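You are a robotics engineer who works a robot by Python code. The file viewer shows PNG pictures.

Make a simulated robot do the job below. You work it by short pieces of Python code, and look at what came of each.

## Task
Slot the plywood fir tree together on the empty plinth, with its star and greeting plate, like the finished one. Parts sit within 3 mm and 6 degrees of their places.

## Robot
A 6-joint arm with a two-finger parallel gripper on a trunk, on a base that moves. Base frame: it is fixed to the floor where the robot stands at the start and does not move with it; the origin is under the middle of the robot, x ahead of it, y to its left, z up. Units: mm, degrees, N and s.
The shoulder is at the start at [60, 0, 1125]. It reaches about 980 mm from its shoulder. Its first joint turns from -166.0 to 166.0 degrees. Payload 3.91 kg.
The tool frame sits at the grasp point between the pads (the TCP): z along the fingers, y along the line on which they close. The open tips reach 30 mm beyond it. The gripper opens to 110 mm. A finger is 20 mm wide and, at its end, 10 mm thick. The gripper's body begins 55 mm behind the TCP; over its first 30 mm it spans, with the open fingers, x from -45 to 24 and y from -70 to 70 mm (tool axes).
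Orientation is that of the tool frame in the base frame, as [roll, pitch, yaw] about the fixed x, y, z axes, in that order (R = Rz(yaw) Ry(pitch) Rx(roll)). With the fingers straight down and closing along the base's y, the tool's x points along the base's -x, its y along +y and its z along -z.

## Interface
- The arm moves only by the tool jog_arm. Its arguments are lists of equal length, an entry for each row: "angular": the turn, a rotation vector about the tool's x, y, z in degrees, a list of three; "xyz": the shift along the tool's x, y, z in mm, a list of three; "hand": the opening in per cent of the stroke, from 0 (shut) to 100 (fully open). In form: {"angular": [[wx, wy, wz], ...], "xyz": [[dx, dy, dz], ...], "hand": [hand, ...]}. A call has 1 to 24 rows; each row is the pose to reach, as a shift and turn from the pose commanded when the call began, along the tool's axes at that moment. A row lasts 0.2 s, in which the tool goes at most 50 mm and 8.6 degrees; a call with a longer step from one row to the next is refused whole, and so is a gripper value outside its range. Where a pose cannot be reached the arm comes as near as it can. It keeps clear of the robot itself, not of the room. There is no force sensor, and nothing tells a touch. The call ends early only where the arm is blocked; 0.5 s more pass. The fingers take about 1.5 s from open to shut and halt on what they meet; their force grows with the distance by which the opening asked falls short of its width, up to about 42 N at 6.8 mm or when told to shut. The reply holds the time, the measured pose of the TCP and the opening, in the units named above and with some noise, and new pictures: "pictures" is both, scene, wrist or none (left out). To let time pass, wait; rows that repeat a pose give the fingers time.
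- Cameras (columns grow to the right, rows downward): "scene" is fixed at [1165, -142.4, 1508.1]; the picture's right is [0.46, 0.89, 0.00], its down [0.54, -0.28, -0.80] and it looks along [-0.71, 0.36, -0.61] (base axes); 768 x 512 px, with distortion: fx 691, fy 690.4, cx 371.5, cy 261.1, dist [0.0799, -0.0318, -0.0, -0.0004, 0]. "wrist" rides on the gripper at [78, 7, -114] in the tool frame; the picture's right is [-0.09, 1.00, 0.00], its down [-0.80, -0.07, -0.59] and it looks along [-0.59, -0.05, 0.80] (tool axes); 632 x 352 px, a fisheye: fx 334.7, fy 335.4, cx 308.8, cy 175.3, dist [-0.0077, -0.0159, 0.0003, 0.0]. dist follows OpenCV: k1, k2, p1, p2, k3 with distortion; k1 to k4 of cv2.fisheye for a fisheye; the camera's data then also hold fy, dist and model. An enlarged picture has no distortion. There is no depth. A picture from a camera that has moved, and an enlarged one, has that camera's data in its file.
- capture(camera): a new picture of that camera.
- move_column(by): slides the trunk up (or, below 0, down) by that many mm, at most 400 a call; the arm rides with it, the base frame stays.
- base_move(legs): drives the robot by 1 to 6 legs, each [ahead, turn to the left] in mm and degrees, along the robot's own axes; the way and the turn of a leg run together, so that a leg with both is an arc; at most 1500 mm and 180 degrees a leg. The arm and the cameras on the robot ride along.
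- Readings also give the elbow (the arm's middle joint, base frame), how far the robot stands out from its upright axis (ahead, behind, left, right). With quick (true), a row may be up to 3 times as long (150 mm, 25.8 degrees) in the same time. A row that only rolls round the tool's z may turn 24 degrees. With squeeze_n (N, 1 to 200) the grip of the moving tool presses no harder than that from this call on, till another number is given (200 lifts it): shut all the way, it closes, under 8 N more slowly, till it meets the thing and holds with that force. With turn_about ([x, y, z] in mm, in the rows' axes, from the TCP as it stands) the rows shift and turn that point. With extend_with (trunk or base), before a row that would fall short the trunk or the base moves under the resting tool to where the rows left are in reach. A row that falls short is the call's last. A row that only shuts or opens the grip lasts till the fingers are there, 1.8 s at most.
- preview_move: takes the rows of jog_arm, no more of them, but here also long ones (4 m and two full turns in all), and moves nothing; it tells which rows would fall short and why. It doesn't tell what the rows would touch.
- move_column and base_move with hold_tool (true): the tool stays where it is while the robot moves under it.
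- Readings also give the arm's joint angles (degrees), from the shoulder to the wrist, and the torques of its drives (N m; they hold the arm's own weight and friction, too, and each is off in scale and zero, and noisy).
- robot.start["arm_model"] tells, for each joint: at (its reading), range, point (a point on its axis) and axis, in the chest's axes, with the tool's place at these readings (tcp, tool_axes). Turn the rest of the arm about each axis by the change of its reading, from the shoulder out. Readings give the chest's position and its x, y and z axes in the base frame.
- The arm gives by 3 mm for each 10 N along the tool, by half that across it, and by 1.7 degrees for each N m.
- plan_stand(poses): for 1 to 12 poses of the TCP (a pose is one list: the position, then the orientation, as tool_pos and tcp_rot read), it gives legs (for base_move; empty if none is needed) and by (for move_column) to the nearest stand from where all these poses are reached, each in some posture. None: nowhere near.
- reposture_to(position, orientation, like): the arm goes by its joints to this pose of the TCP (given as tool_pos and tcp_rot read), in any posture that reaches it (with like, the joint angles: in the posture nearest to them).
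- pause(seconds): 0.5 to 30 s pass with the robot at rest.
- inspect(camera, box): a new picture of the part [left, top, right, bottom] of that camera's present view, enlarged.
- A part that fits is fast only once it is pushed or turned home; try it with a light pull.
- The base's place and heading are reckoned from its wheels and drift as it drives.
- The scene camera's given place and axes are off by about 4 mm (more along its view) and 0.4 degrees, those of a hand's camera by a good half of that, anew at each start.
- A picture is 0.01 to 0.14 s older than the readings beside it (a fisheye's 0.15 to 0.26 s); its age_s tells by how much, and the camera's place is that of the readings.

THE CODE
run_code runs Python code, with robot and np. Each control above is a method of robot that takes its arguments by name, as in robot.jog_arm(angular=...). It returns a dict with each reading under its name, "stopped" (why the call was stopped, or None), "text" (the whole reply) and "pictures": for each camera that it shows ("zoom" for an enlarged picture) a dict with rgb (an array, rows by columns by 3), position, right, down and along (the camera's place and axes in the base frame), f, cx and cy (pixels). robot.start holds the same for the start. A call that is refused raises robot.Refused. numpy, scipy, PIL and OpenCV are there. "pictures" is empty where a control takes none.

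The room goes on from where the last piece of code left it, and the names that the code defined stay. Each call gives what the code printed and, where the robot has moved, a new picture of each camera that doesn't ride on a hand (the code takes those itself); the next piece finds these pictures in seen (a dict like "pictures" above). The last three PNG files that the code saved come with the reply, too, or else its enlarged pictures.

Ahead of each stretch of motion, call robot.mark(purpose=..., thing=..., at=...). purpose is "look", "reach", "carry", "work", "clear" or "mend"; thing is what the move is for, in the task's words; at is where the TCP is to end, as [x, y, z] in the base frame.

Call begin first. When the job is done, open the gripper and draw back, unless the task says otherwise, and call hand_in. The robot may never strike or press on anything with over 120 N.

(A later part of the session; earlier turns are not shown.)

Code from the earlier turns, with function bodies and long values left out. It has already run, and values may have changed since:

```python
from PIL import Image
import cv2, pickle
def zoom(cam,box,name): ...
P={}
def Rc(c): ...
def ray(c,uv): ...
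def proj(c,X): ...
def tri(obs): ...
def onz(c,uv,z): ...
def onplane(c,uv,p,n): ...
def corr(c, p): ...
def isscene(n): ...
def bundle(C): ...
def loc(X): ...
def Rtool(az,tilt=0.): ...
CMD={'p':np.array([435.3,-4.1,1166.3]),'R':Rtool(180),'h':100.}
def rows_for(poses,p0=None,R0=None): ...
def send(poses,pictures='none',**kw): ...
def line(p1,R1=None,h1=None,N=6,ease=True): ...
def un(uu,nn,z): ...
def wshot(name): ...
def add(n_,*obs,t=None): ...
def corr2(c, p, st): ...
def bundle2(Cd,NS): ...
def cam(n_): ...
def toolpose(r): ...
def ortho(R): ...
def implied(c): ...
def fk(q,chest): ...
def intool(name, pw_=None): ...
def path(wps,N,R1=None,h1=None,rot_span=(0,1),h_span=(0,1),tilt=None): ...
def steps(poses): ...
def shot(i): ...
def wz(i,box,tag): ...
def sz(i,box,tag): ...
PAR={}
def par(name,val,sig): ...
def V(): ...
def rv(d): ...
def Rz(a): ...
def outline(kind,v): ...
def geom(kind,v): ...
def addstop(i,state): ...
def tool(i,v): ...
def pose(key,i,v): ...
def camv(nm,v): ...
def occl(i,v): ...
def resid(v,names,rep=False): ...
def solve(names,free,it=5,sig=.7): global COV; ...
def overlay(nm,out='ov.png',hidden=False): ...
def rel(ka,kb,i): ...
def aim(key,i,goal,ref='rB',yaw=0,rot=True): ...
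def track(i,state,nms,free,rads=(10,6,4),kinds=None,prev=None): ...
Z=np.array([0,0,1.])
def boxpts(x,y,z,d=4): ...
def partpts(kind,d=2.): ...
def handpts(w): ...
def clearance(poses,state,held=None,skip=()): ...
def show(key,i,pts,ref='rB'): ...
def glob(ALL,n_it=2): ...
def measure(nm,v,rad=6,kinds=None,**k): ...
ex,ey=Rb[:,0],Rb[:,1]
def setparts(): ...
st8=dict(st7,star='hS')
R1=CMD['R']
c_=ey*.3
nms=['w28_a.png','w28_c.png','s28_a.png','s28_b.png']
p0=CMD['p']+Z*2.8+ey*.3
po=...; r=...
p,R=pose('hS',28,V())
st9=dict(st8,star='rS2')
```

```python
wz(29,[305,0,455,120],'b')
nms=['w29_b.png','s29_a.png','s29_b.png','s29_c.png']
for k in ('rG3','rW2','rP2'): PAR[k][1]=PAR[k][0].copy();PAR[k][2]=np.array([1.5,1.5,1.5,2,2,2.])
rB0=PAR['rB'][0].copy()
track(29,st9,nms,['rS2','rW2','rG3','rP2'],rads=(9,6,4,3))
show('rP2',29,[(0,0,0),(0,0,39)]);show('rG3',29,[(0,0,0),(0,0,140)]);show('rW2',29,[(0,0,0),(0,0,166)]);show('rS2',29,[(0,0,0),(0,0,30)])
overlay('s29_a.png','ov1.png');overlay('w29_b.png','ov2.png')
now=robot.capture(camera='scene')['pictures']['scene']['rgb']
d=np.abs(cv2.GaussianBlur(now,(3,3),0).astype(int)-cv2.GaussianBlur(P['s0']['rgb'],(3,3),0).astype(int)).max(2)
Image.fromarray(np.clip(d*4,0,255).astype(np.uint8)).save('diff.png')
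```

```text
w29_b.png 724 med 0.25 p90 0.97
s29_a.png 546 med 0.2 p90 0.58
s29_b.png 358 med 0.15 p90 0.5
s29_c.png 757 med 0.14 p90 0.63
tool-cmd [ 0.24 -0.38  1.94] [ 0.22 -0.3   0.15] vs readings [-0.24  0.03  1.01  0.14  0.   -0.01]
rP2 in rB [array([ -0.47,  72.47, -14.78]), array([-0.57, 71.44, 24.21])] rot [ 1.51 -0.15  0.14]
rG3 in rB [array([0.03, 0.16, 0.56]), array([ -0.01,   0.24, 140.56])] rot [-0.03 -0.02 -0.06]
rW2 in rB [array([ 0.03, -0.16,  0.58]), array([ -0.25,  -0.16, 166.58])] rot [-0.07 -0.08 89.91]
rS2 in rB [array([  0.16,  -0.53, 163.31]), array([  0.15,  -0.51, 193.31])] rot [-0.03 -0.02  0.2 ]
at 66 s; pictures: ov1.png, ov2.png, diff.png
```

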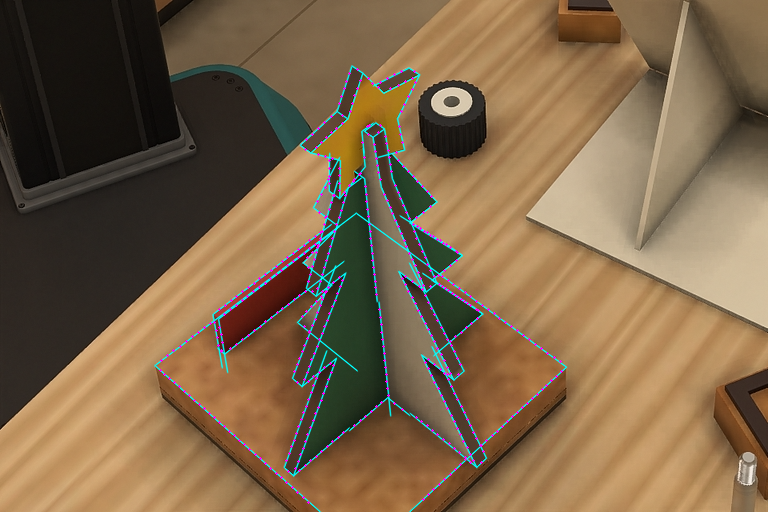

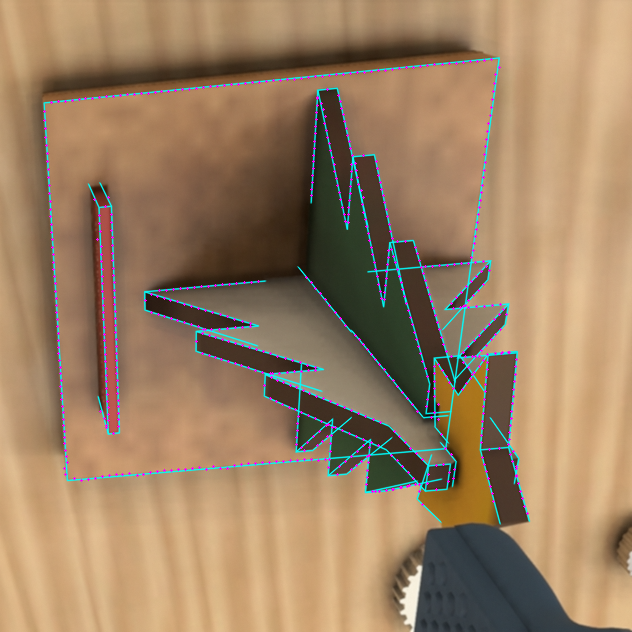

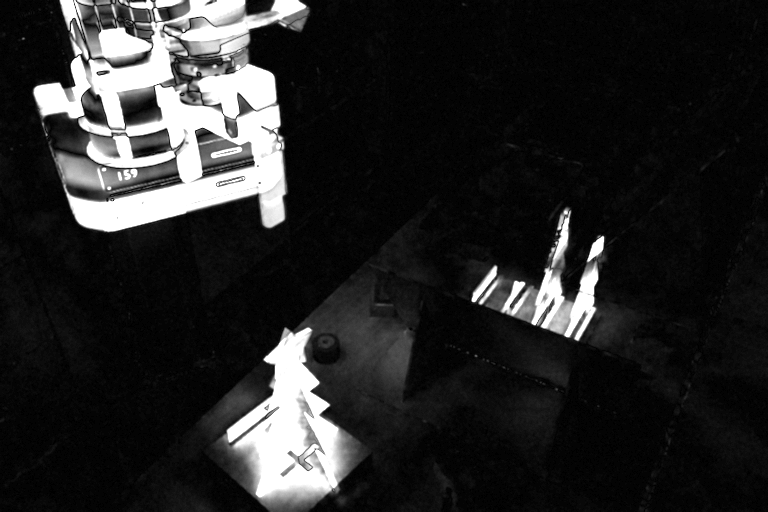

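Request:
hand_in()

```text
Handed in.
```

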